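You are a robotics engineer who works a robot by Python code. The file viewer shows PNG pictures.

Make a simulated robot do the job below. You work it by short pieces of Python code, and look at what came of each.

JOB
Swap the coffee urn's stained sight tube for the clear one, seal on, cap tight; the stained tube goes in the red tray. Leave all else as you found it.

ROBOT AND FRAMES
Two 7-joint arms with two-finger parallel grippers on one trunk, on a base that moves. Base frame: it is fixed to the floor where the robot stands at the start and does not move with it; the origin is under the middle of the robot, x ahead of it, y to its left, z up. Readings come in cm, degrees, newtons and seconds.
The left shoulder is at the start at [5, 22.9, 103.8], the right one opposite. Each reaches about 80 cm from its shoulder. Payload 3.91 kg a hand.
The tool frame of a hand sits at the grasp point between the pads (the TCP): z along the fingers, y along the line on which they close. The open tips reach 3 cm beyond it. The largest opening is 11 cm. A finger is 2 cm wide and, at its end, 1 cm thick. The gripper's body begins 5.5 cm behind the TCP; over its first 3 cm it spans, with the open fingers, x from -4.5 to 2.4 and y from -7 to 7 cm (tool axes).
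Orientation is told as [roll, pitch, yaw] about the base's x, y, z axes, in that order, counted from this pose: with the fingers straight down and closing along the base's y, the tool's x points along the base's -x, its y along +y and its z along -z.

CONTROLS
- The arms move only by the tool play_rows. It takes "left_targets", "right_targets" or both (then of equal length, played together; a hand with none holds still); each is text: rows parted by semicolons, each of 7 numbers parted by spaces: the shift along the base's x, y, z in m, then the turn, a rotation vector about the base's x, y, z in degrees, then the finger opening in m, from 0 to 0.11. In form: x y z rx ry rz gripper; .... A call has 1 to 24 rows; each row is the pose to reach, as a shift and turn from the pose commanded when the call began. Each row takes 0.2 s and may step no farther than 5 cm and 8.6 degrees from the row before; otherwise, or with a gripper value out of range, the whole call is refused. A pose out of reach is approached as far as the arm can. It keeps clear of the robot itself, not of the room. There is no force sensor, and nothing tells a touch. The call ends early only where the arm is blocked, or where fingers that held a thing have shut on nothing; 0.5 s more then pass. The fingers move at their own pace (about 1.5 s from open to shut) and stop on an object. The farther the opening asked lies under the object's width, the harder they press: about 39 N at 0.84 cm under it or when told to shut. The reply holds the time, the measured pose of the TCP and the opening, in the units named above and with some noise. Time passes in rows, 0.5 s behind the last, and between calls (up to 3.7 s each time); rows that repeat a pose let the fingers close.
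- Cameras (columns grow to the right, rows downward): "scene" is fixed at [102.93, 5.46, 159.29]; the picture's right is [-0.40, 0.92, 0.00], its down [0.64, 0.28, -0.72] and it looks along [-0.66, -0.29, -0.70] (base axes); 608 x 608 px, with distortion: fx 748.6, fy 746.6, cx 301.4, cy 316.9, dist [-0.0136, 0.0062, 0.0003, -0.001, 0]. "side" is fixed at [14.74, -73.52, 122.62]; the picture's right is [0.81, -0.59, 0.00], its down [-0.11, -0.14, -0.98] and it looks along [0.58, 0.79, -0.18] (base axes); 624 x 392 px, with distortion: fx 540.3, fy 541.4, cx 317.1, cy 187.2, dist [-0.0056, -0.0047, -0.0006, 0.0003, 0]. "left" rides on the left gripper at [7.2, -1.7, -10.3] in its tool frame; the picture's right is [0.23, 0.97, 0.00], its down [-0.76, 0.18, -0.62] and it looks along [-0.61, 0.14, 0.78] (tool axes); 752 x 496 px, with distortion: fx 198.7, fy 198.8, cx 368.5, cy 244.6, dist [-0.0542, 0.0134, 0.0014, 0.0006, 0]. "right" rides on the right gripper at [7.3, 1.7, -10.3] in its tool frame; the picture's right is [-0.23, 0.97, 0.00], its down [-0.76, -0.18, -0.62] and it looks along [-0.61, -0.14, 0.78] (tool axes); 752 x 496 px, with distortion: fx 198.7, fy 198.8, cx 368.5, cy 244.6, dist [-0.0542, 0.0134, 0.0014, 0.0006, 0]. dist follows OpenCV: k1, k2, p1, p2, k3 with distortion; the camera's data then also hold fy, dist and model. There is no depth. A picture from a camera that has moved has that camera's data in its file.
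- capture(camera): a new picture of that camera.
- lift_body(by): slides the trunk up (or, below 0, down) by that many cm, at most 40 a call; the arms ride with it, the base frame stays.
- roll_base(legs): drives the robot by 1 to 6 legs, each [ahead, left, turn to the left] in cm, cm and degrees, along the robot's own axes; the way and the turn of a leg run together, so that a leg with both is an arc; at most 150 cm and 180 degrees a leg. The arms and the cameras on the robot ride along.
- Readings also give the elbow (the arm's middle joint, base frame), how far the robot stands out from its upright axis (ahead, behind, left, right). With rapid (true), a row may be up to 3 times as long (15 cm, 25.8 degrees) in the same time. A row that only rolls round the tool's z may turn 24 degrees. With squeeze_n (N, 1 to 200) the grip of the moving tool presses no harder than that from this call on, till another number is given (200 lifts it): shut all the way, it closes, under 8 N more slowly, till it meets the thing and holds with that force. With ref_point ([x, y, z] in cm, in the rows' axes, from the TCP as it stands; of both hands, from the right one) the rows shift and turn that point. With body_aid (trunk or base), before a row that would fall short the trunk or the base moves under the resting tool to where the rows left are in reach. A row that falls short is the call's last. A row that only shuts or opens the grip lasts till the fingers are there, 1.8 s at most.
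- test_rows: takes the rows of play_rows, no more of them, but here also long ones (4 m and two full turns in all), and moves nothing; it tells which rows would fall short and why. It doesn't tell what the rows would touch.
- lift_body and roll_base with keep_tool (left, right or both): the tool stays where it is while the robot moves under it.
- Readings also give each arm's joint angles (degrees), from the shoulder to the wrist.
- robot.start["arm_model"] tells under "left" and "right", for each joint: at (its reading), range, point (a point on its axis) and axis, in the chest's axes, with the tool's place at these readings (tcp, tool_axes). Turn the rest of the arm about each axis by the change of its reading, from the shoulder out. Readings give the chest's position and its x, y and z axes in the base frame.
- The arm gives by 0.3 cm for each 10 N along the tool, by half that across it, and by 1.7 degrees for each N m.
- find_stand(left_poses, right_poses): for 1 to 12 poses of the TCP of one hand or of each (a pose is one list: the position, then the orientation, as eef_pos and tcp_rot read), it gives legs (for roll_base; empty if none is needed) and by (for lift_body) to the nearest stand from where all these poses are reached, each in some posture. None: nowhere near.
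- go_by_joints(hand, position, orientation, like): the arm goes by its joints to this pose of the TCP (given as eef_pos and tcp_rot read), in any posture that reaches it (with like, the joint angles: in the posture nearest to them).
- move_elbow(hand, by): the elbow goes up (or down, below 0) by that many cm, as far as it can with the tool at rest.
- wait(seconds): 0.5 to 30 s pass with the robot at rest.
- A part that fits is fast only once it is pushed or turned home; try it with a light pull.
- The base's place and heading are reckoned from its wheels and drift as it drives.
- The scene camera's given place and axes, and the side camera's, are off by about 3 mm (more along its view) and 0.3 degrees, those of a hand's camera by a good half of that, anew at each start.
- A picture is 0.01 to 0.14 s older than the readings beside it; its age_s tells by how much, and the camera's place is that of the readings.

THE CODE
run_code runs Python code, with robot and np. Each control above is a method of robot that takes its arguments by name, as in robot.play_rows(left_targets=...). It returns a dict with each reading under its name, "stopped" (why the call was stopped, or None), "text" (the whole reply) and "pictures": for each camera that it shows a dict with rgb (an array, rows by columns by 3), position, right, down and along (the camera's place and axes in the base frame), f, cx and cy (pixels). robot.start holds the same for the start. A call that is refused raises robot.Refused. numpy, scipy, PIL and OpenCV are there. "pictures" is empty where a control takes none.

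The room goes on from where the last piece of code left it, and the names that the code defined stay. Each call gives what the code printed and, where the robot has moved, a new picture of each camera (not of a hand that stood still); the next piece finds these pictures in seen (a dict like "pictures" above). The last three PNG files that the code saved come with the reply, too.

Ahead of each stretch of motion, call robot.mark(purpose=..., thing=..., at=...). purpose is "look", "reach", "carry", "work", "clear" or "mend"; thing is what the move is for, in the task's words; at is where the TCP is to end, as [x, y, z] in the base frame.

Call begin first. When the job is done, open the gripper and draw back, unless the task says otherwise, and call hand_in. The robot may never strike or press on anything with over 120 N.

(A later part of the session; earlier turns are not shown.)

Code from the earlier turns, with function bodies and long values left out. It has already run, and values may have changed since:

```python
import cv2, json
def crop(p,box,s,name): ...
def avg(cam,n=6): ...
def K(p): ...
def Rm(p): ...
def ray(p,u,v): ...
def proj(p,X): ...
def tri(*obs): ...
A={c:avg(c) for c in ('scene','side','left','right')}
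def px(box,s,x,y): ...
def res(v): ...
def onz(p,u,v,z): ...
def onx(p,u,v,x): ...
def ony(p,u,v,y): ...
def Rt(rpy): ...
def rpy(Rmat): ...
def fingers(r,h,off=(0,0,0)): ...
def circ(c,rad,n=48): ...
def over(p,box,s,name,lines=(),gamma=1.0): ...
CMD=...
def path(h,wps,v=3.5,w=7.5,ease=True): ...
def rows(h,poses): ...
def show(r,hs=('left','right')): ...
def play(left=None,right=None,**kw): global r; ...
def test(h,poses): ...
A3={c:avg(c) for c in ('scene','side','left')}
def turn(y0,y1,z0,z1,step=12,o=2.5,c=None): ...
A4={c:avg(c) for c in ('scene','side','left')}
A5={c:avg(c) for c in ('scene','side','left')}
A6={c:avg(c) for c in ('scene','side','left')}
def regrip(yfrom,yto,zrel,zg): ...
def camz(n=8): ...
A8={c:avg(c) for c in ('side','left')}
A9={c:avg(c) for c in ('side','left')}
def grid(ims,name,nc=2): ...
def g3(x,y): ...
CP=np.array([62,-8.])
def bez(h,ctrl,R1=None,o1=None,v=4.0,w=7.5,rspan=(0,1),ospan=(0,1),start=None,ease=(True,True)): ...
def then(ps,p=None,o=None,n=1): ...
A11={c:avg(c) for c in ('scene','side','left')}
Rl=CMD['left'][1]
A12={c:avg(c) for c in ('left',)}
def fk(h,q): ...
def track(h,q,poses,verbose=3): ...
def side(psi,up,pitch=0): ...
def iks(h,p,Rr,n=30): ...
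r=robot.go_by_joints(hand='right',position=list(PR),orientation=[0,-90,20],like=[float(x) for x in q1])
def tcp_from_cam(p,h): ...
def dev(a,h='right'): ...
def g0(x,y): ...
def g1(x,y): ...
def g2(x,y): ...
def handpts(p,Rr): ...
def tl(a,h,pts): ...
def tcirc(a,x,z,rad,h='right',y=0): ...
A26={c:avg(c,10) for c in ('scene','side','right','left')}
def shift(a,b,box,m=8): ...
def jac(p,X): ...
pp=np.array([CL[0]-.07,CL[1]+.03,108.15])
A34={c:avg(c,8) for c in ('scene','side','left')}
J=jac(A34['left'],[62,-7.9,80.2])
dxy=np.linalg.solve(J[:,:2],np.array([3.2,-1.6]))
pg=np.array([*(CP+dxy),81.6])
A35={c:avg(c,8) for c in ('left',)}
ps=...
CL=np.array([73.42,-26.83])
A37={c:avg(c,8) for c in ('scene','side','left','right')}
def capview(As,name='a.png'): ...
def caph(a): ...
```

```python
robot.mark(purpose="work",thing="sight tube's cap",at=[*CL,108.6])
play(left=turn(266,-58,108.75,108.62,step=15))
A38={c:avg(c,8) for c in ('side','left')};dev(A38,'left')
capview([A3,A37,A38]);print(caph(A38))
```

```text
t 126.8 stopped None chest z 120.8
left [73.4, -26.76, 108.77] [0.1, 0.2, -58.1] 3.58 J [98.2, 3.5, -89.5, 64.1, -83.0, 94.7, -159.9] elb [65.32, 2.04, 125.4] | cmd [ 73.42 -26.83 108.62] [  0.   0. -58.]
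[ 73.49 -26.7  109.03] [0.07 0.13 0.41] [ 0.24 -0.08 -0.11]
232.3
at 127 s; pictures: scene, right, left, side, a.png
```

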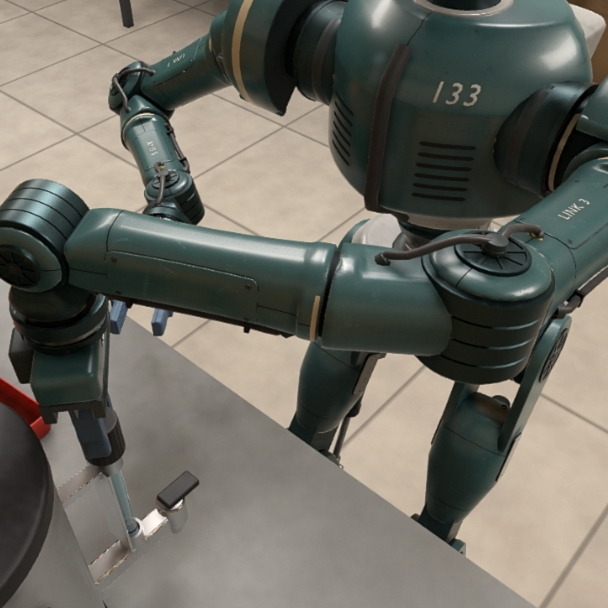

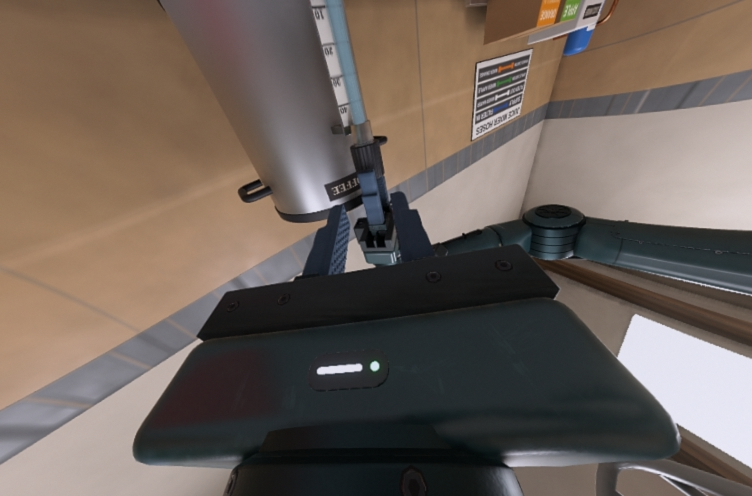

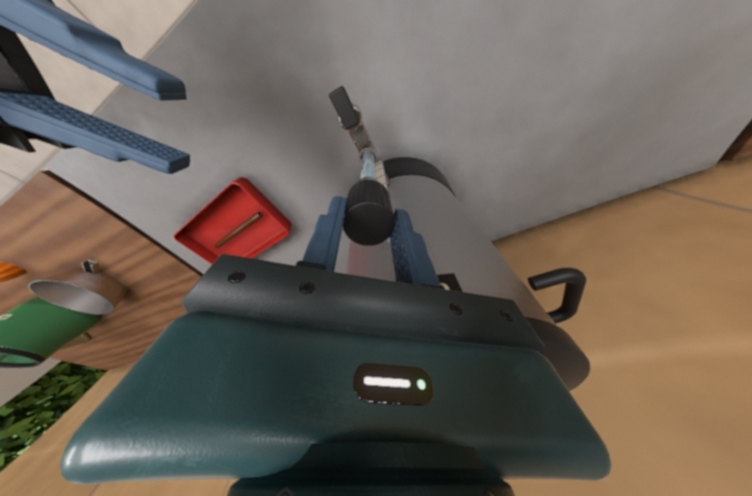

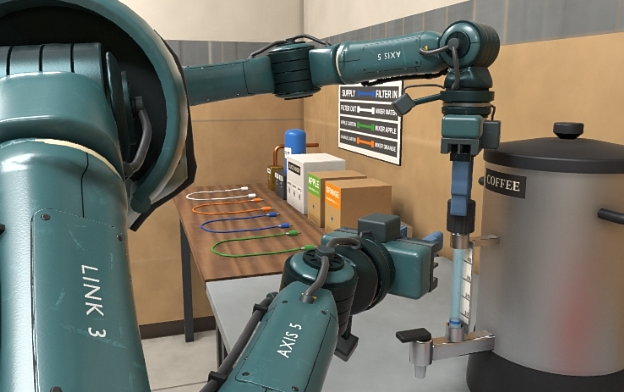

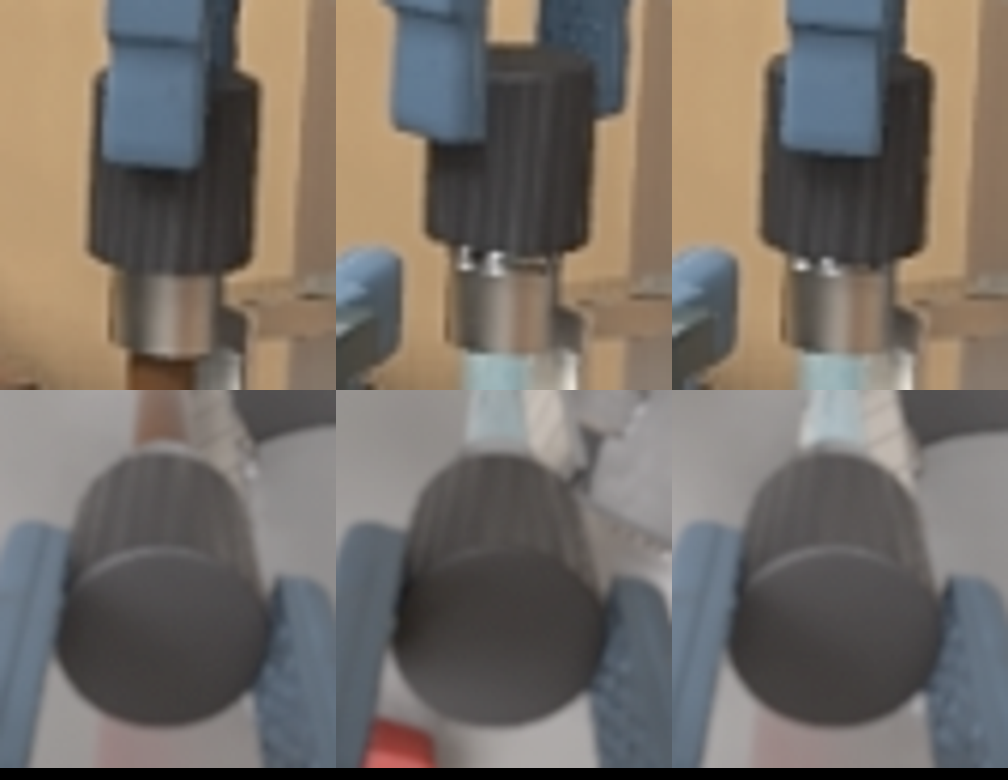

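```python
regrip(-58,266,108.8,108.75)
play(left=turn(266,-58,108.72,108.55,step=18))
A39={c:avg(c,8) for c in ('side','left')};dev(A39,'left')
capview([A3,A5,A6,A39]);print(caph(A39))
```

```text
t 131.9 stopped None chest z 120.62
left [73.52, -26.88, 108.86] [0.2, 0.1, -94.0] 3.58 J [110.9, 1.4, -110.8, 64.3, -62.4, 82.0, 160.6] elb [63.61, 1.43, 130.85] | cmd [ 73.42 -26.83 108.75] [  0.   0. -94.]
t 136.1 stopped None chest z 120.66
left [73.45, -26.8, 108.7] [0.2, -0.2, -58.0] 3.58 J [98.2, 3.7, -89.7, 64.5, -83.2, 94.3, -159.6] elb [65.41, 2.12, 125.28] | cmd [ 73.42 -26.83 108.55] [  0.   0. -58.]
[ 73.55 -26.85 108.74] [ 0.13 -0.02  0.19] [ 0.11 -0.4   0.02]
233.32
at 136 s; pictures: scene, right, side, a.png
```

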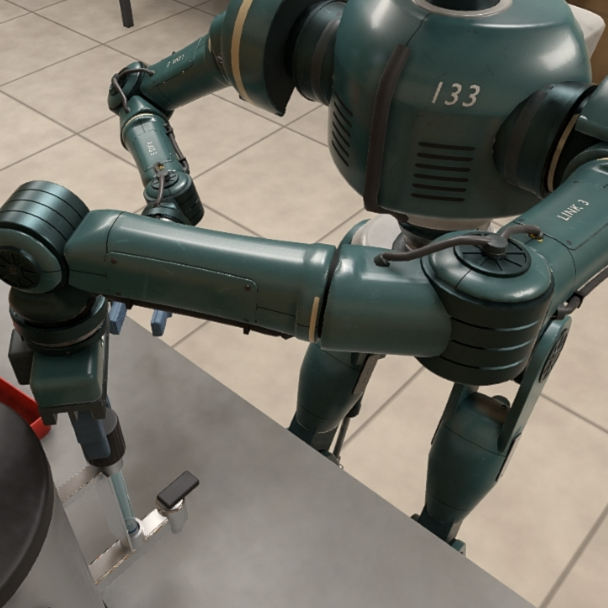

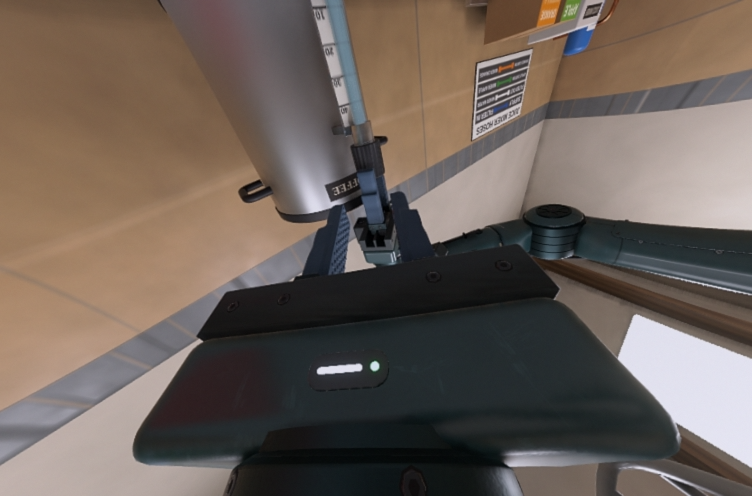

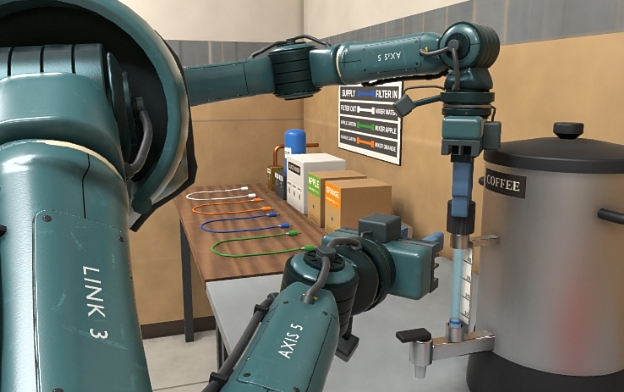

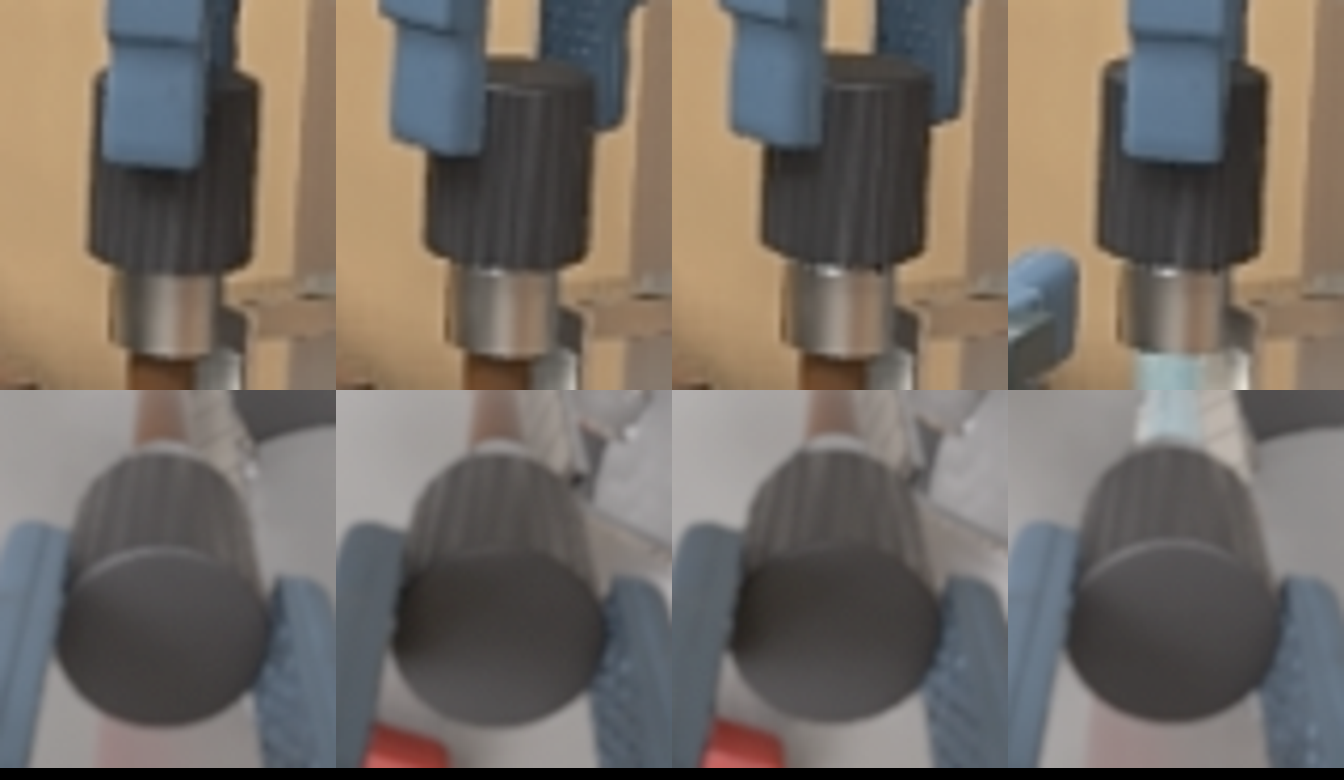

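```python
CL=np.array([73.38,-26.80])
regrip(-58,266,108.68,108.62)
play(left=turn(266,36,108.6,108.52,step=18))
y=36
def lag(y): return (r['left_tcp_rot'][2]-y+180)%360-180
if abs(lag(y))<.7 and not r['stopped']:
    play(left=turn(36,-58,108.52,108.5,step=10));y=-58
print('lag',lag(y))
A40={c:avg(c,8) for c in ('side','left','scene','right')};dev(A40,'left')
capview([A3,A4,A5,A40]);print(caph(A40))
```

```text
t 141.1 stopped None chest z 120.67
left [73.41, -26.77, 108.73] [0.4, 0.0, -93.8] 3.52 J [110.9, 1.6, -111.0, 64.9, -62.7, 81.5, 161.1] elb [63.71, 1.39, 131.41] | cmd [ 73.38 -26.8  108.62] [  0.   0. -94.]
t 144.3 stopped None chest z 120.68
left [73.42, -26.7, 108.46] [0.2, 0.0, 35.8] 3.52 J [100.1, 3.7, -92.9, 64.4, -79.9, 92.5, -66.0] elb [65.23, 1.92, 126.15] | cmd [ 73.38 -26.8  108.52] [ 0.  0. 36.]
t 146.8 stopped None chest z 120.69
left [73.41, -26.72, 108.42] [0.1, -0.2, -58.0] 3.52 J [98.4, 3.9, -90.1, 64.7, -82.8, 93.9, -159.5] elb [65.66, 2.06, 125.06] | cmd [ 73.38 -26.8  108.5 ] [  0.   0. -58.]
lag 0.0
[ 73.53 -26.57 108.69] [0.15 0.23 0.19] [ 0.06 -0.35  0.01]
234.71
at 147 s; pictures: scene, right, side, a.png
```

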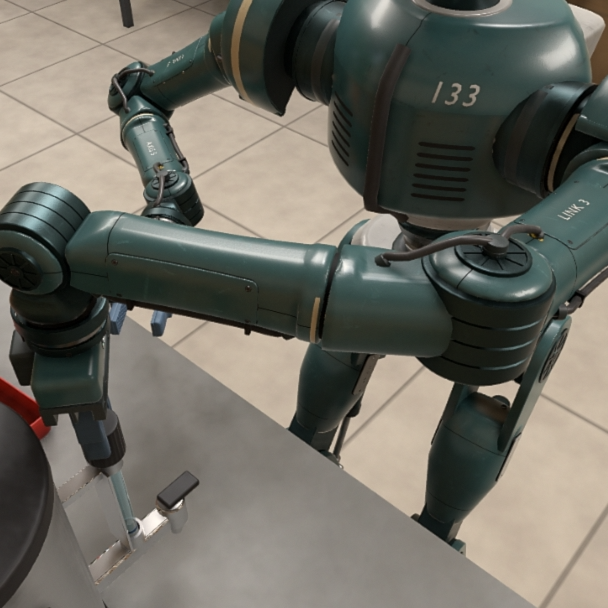

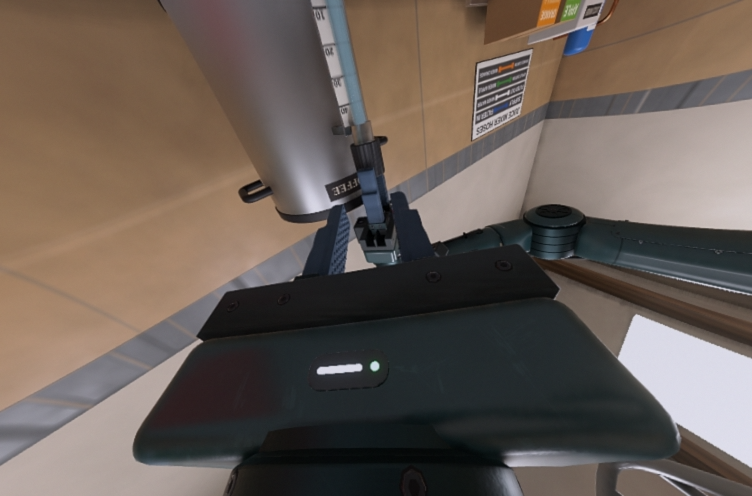

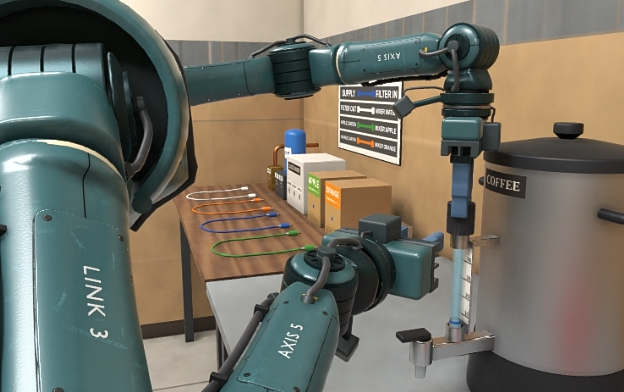

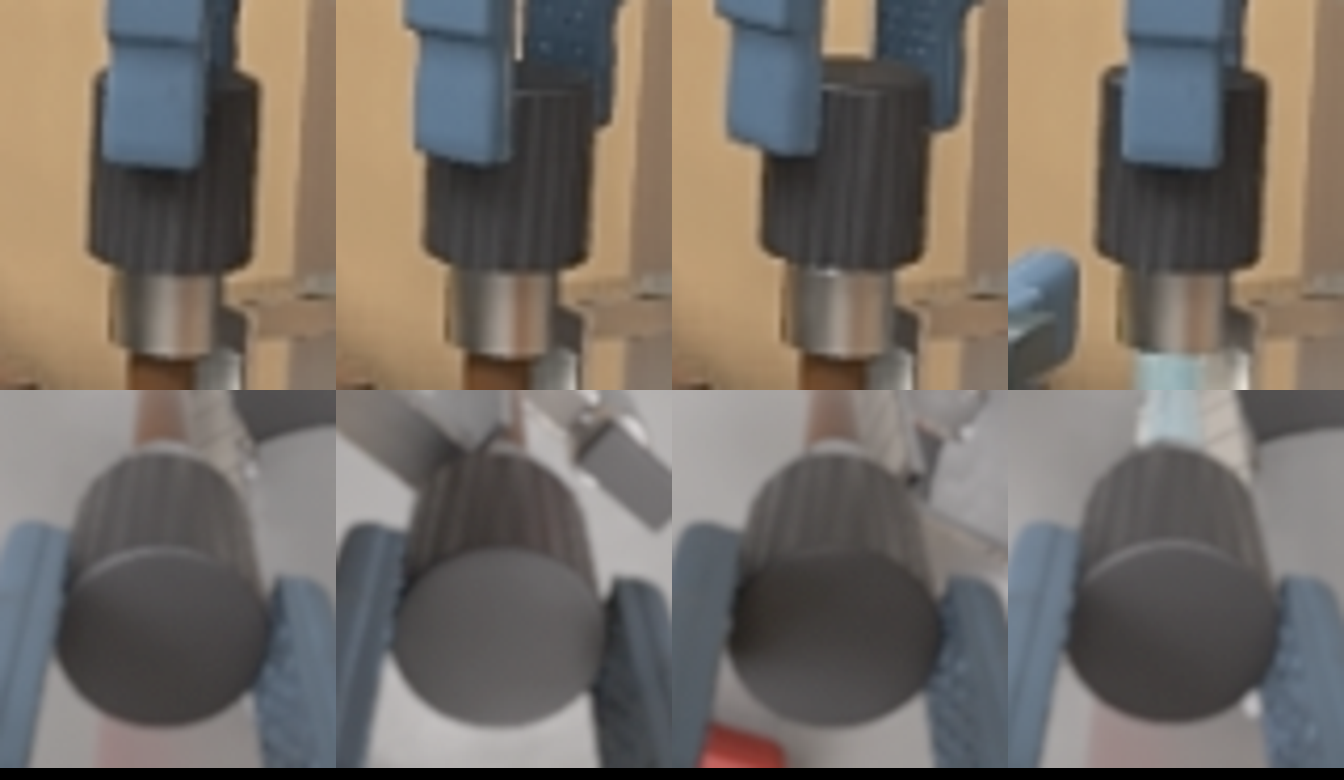

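```python
regrip(-58,130,108.55,108.5)
print('lag',lag(130))
y=130;log=[]
for y1 in (45,30,18,8,-2,-12,-24,-36,-48,-60):
    play(left=turn(y,y1,108.5,108.48,step=10 if y==130 else 6));y=y1
    a={c:avg(c,5) for c in ('side','left')};log.append((y,lag(y),caph(a),a));print('lag',round(lag(y),2),caph(a))
    if lag(y)>.9 or r['stopped']: break
capview([A3]+[l[3] for l in log[-4:]])
```

```text
t 150.5 stopped None chest z 120.68
left [73.37, -26.67, 108.48] [-0.1, -0.1, 130.2] 3.55 J [103.2, 3.3, -98.3, 64.3, -74.8, 89.3, 27.5] elb [64.9, 2.12, 127.48] | cmd [ 73.38 -26.8  108.5 ] [  0.   0. 130.]
lag 0.19999999999998863
t 152.9 stopped None chest z 120.68
left [73.44, -26.67, 108.44] [-0.1, -0.1, 45.2] 3.55 J [100.3, 3.7, -93.3, 64.5, -79.8, 92.1, -56.8] elb [65.16, 1.98, 126.21] | cmd [ 73.38 -26.8  108.48] [ 0.  0. 45.]
lag 0.2 235.56
t 153.9 stopped None chest z 120.67
left [73.45, -26.68, 108.44] [0.0, -0.2, 30.6] 3.55 J [99.9, 3.7, -92.6, 64.4, -80.5, 92.5, -71.3] elb [65.16, 2.11, 125.83] | cmd [ 73.38 -26.8  108.48] [ 0.  0. 30.]
lag 0.6 235.57
t 154.8 stopped None chest z 120.68
left [73.39, -26.87, 108.62] [0.1, -0.3, 18.7] 3.54 J [99.5, 3.7, -92.1, 64.6, -81.0, 92.8, -83.1] elb [65.47, 2.24, 125.86] | cmd [ 73.38 -26.8  108.48] [ 0.  0. 18.]
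lag 0.7 235.55
t 155.6 stopped None chest z 120.68
left [73.44, -26.84, 108.62] [0.0, -0.3, 9.4] 3.59 J [99.3, 3.7, -91.7, 64.5, -81.3, 93.0, -92.4] elb [65.47, 2.24, 125.93] | cmd [ 73.38 -26.8  108.48] [0. 0. 8.]
lag 1.4 235.51
at 156 s; pictures: scene, right, left, side, a.png
```

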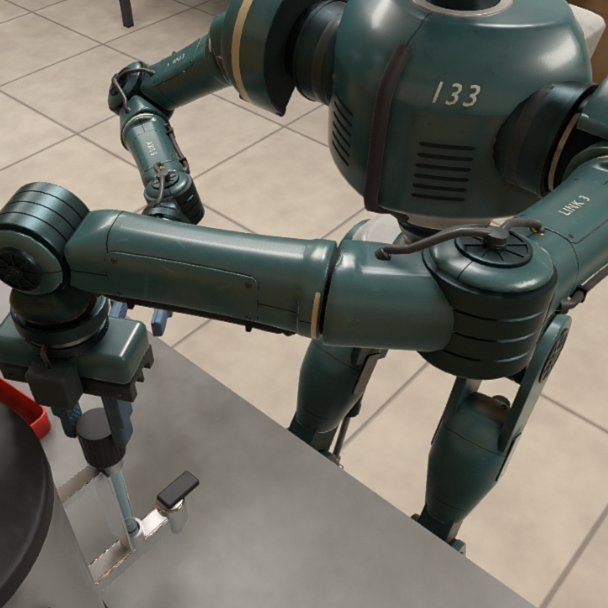

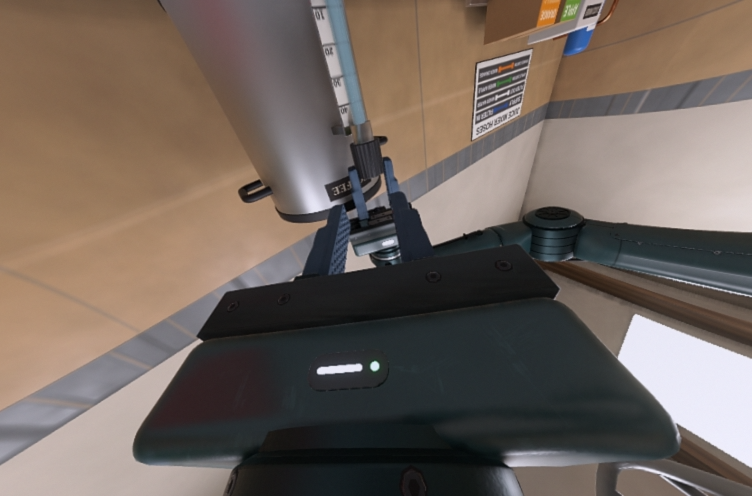

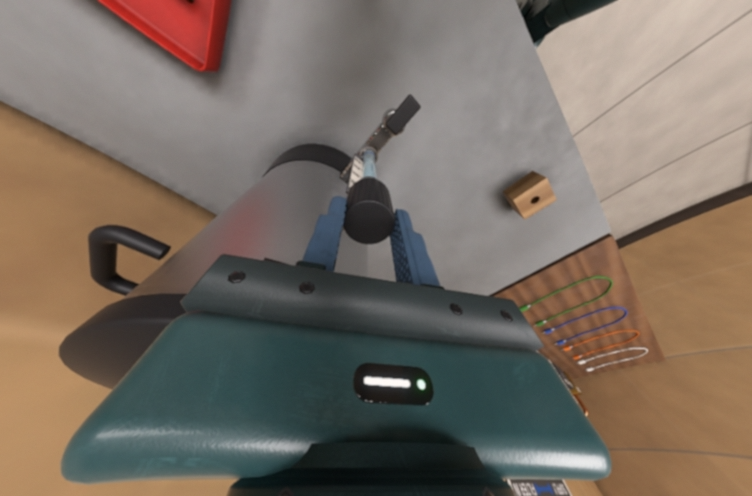

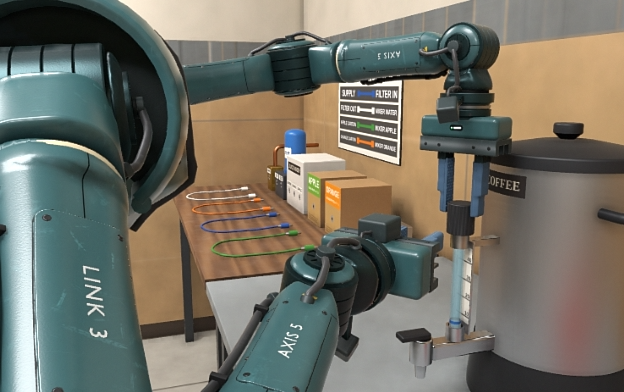

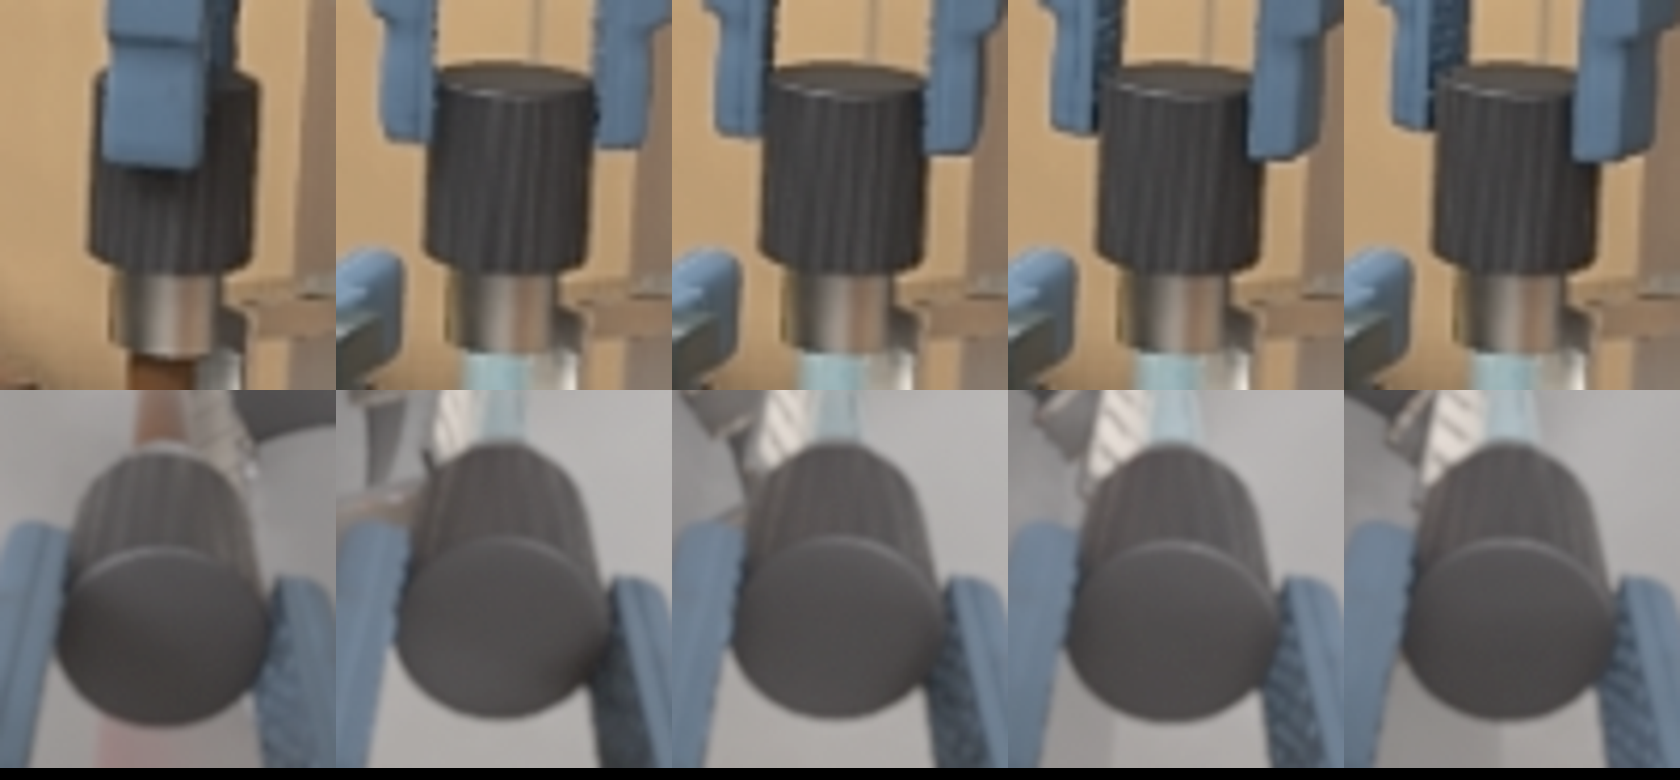

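```python
B0={c:avg(c,12) for c in ('side','scene')}
play(left=turn(8,1,108.48,108.48,step=4));print('lag',lag(1))
B1={c:avg(c,12) for c in ('side','scene')}
def ribs(p,ang0,zs):
    th=np.radians(np.linspace(ang0-50,ang0+50,101));g=p['rgb'].astype(np.float32).mean(2);out=[]
    for z in zs:
        q=proj(p,np.c_[73.28+1.8*np.cos(th),-26.77+1.8*np.sin(th),th*0+z]).astype(np.float32)
        out.append(cv2.remap(g,q[None,:,0],q[None,:,1],cv2.INTER_CUBIC)[0])
    s=np.mean(out,0);s=(s-np.polyval(np.polyfit(th,s,3),th))*np.hanning(101)
    return {n:np.sum(s*np.exp(-1j*n*th)) for n in (16,18,20,22,24,28,30,32)}
zs=np.linspace(103.4,105.2,8)
f=ribs(B0['scene'],47,zs);print({n:round(abs(v)) for n,v in f.items()});N=max(f,key=lambda n:abs(f[n]))
print('scene',[round(-np.degrees(np.angle(ribs(b['scene'],47,zs)[N]))/N,1) for b in (A,B0,B1)])
print('side',[round(-np.degrees(np.angle(ribs(b['side'],218,zs)[N]))/N,1) for b in [A]+[l[3] for l in log]+[B0,B1]])
grid([over(b['scene'],(68,395,138,485),7,None,gamma=.55) for b in (A,B0,B1)],'a.png',3)
```

```text
t 156.4 stopped None chest z 120.68
left [73.44, -26.84, 108.62] [0.1, -0.3, 2.1] 3.6 J [99.1, 3.7, -91.4, 64.5, -81.6, 93.2, -99.7] elb [65.18, 2.22, 125.53] | cmd [ 73.38 -26.8  108.48] [0. 0. 1.]
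lag 1.0999999999999943
{16: 11, 18: 12, 20: 26, 22: 36, 24: 32, 28: 15, 30: 5, 32: 6}
scene [np.float64(-1.9), np.float64(1.7), np.float64(1.5)]
side [np.float64(7.1), np.float64(3.5), np.float64(3.5), np.float64(-6.6), np.float64(-6.6), np.float64(-6.6), np.float64(-6.6)]
at 156 s; pictures: scene, left, side, a.png
```

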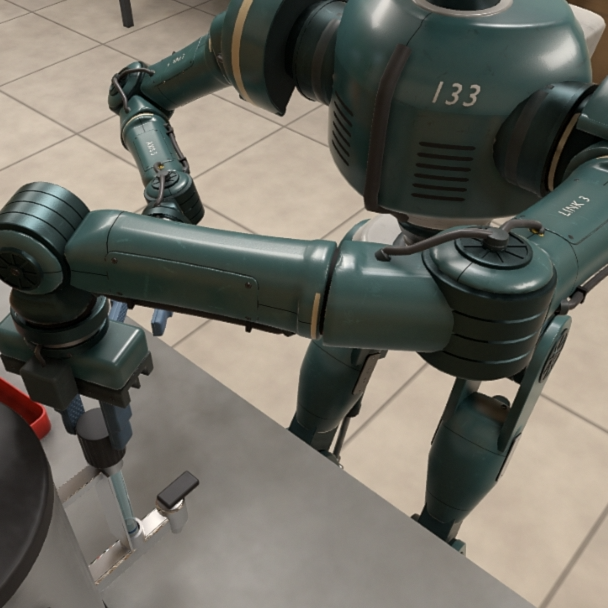

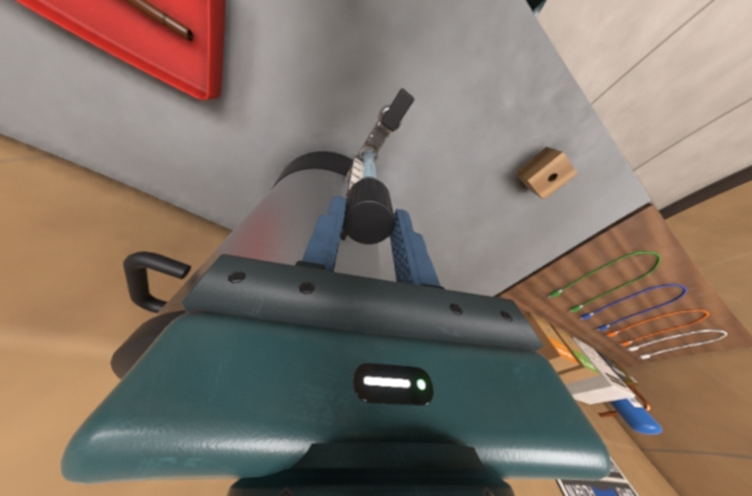

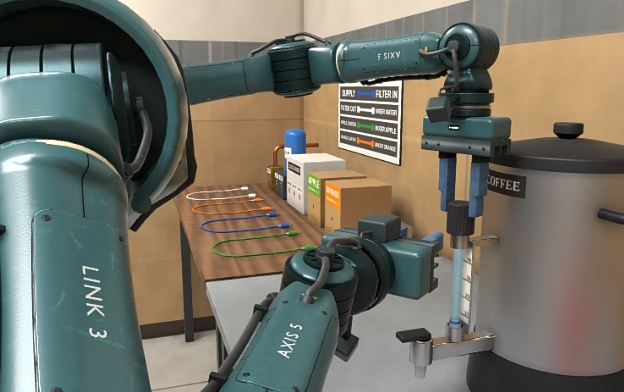

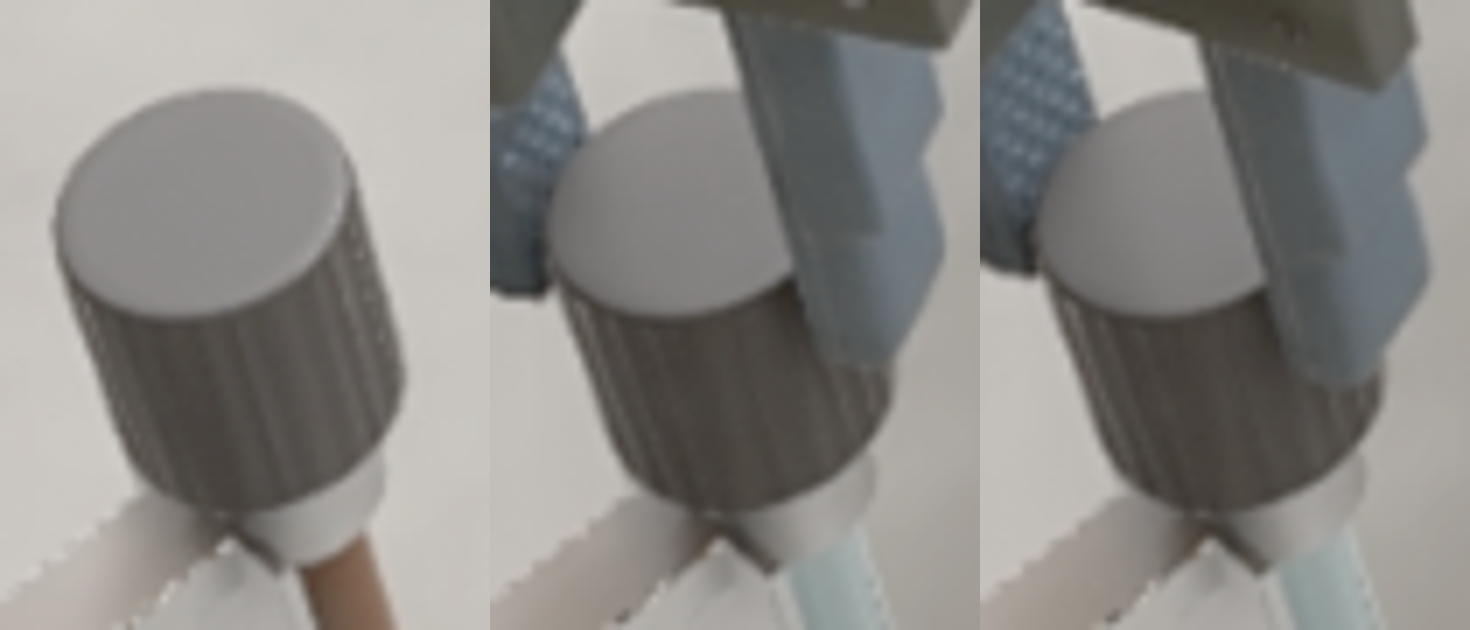

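```python
LE=np.array([64,-8,119.])
robot.mark(purpose="clear",thing="sight tube's cap",at=list(LE))
ps=[(CMD['left'][0],Rt([0,0,2]),5.2)]
ps+=bez('left',[[*CL,117],[70,-22,119],LE],o1=11,ospan=(.35,1),start=ps[-1])
pr=[tuple(CMD['right'])]*3+bez('right',[CMD['right'][0]+[-3,-4,-4]],o1=11,v=1)
test('right',pr)
play(left=ps,right=pr)
F={c:avg(c,8) for c in ('scene','side','left')}
grid([over(a[c],b,s,None,gamma=.8) for c,b,s in (('scene',(0,380,220,608),2.6),('side',(385,190,510,392),3)) for a in (A,F)],'a.png',2)
print(caph(A),caph(F),'block',shift(A['side'],A26['side'],(266,312,312,338),4),'urn',shift(A['side'],F['side'],(480,120,600,200),4),'tray',shift(A['scene'],F['scene'],(15,392,50,425),8))
```

```text
every row is in reach
t 159.2 stopped None chest z 120.68
left [64.16, -8.11, 119.1] [-0.1, -0.3, 1.9] 10.99 J [111.2, 38.3, -81.7, 110.3, -66.6, 103.5, -84.7] elb [64.16, 21.2, 130.13] | cmd [ 64.  -8. 119.] [0. 0. 2.]
right [54.98, -36.44, 101.25] [-102.0, -90.0, 122.1] 10.95 J [-24.4, 53.4, -12.4, 135.9, -51.8, -4.3, 90.4] elb [9.17, -54.19, 102.74] | cmd [ 55.   -36.35 101.2 ] [ 20. -90.   0.]
235.57 235.53 block (array([-0.1, -0.1]), 0.951) urn (array([0., 0.]), 0.996) tray (array([ 2.6, -2.8]), 0.972)
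at 159 s; pictures: scene, right, left, side, a.png
```

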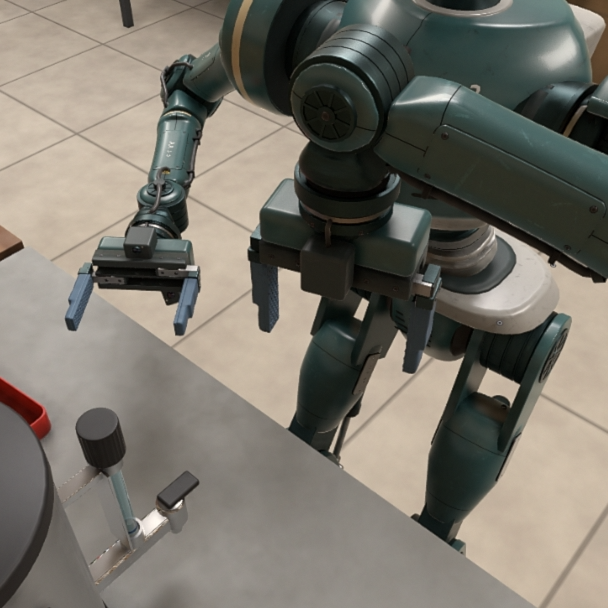

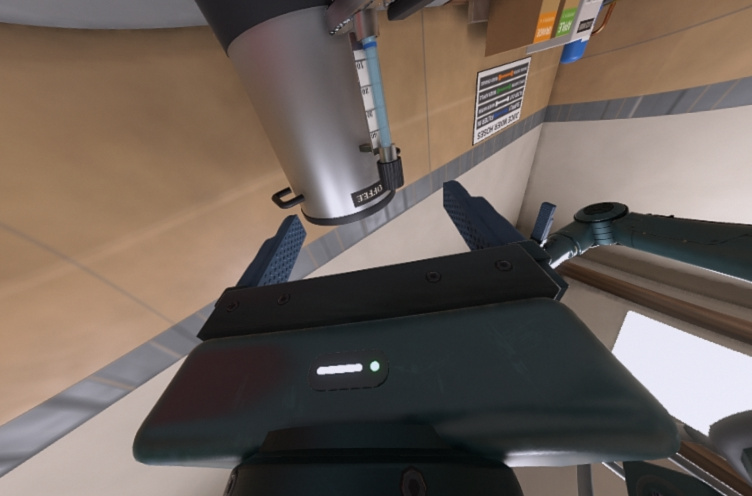

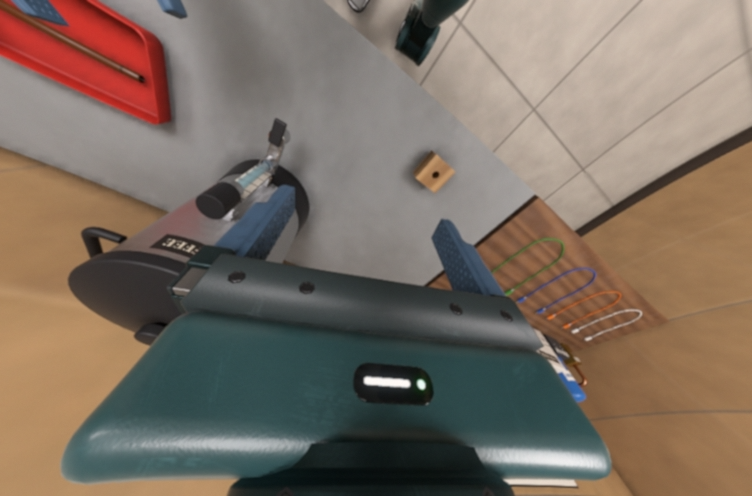

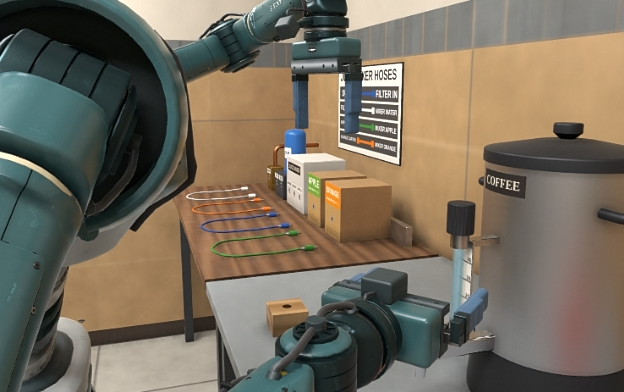

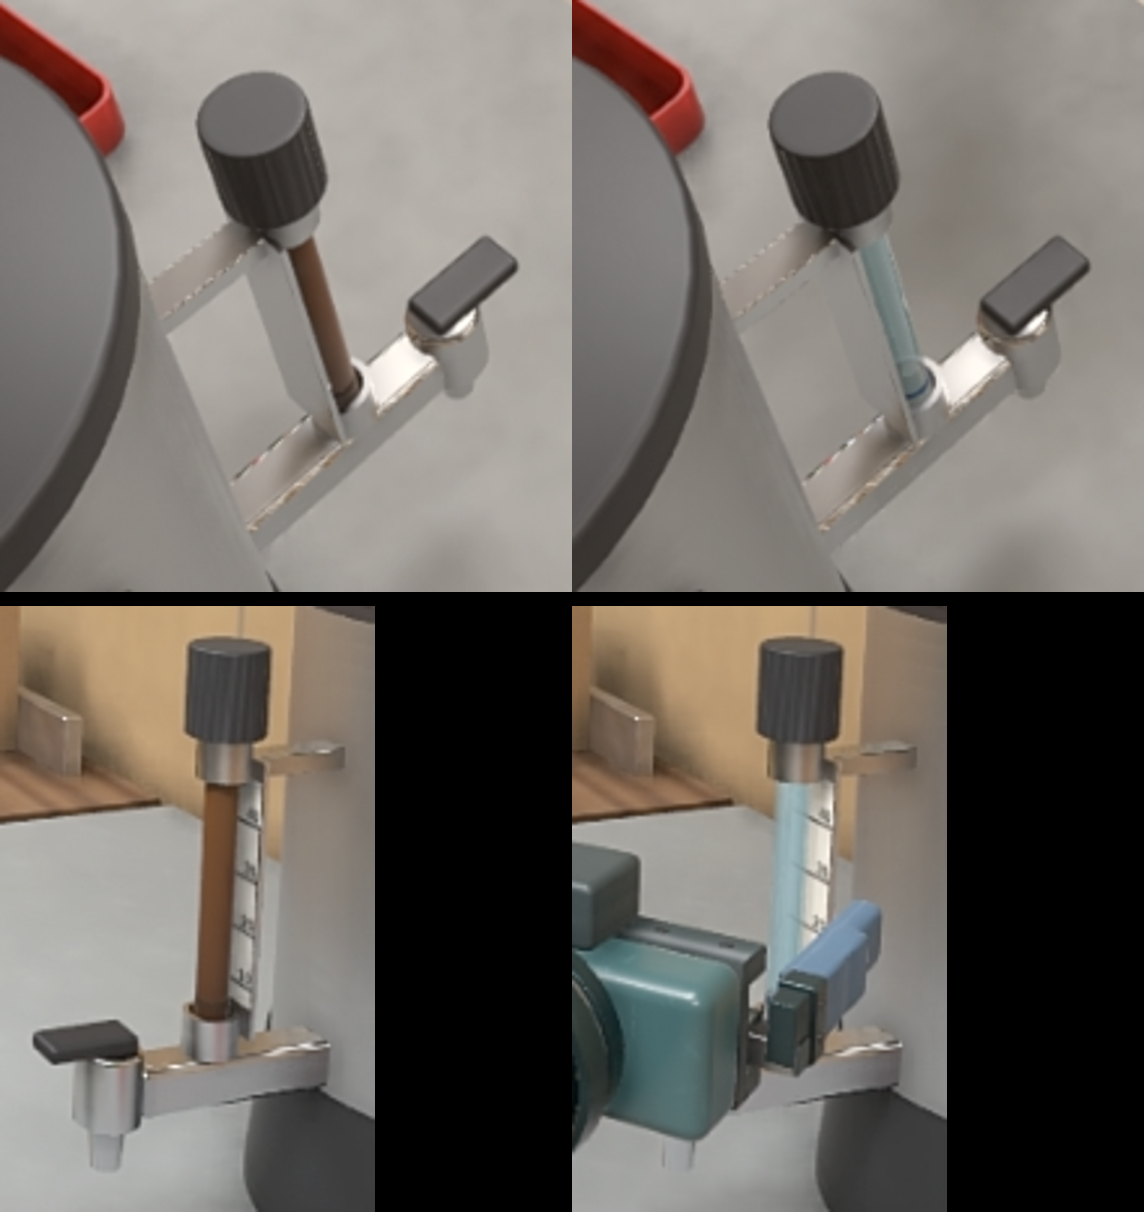

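Request:
hand_in()

```text
Handed in.
```

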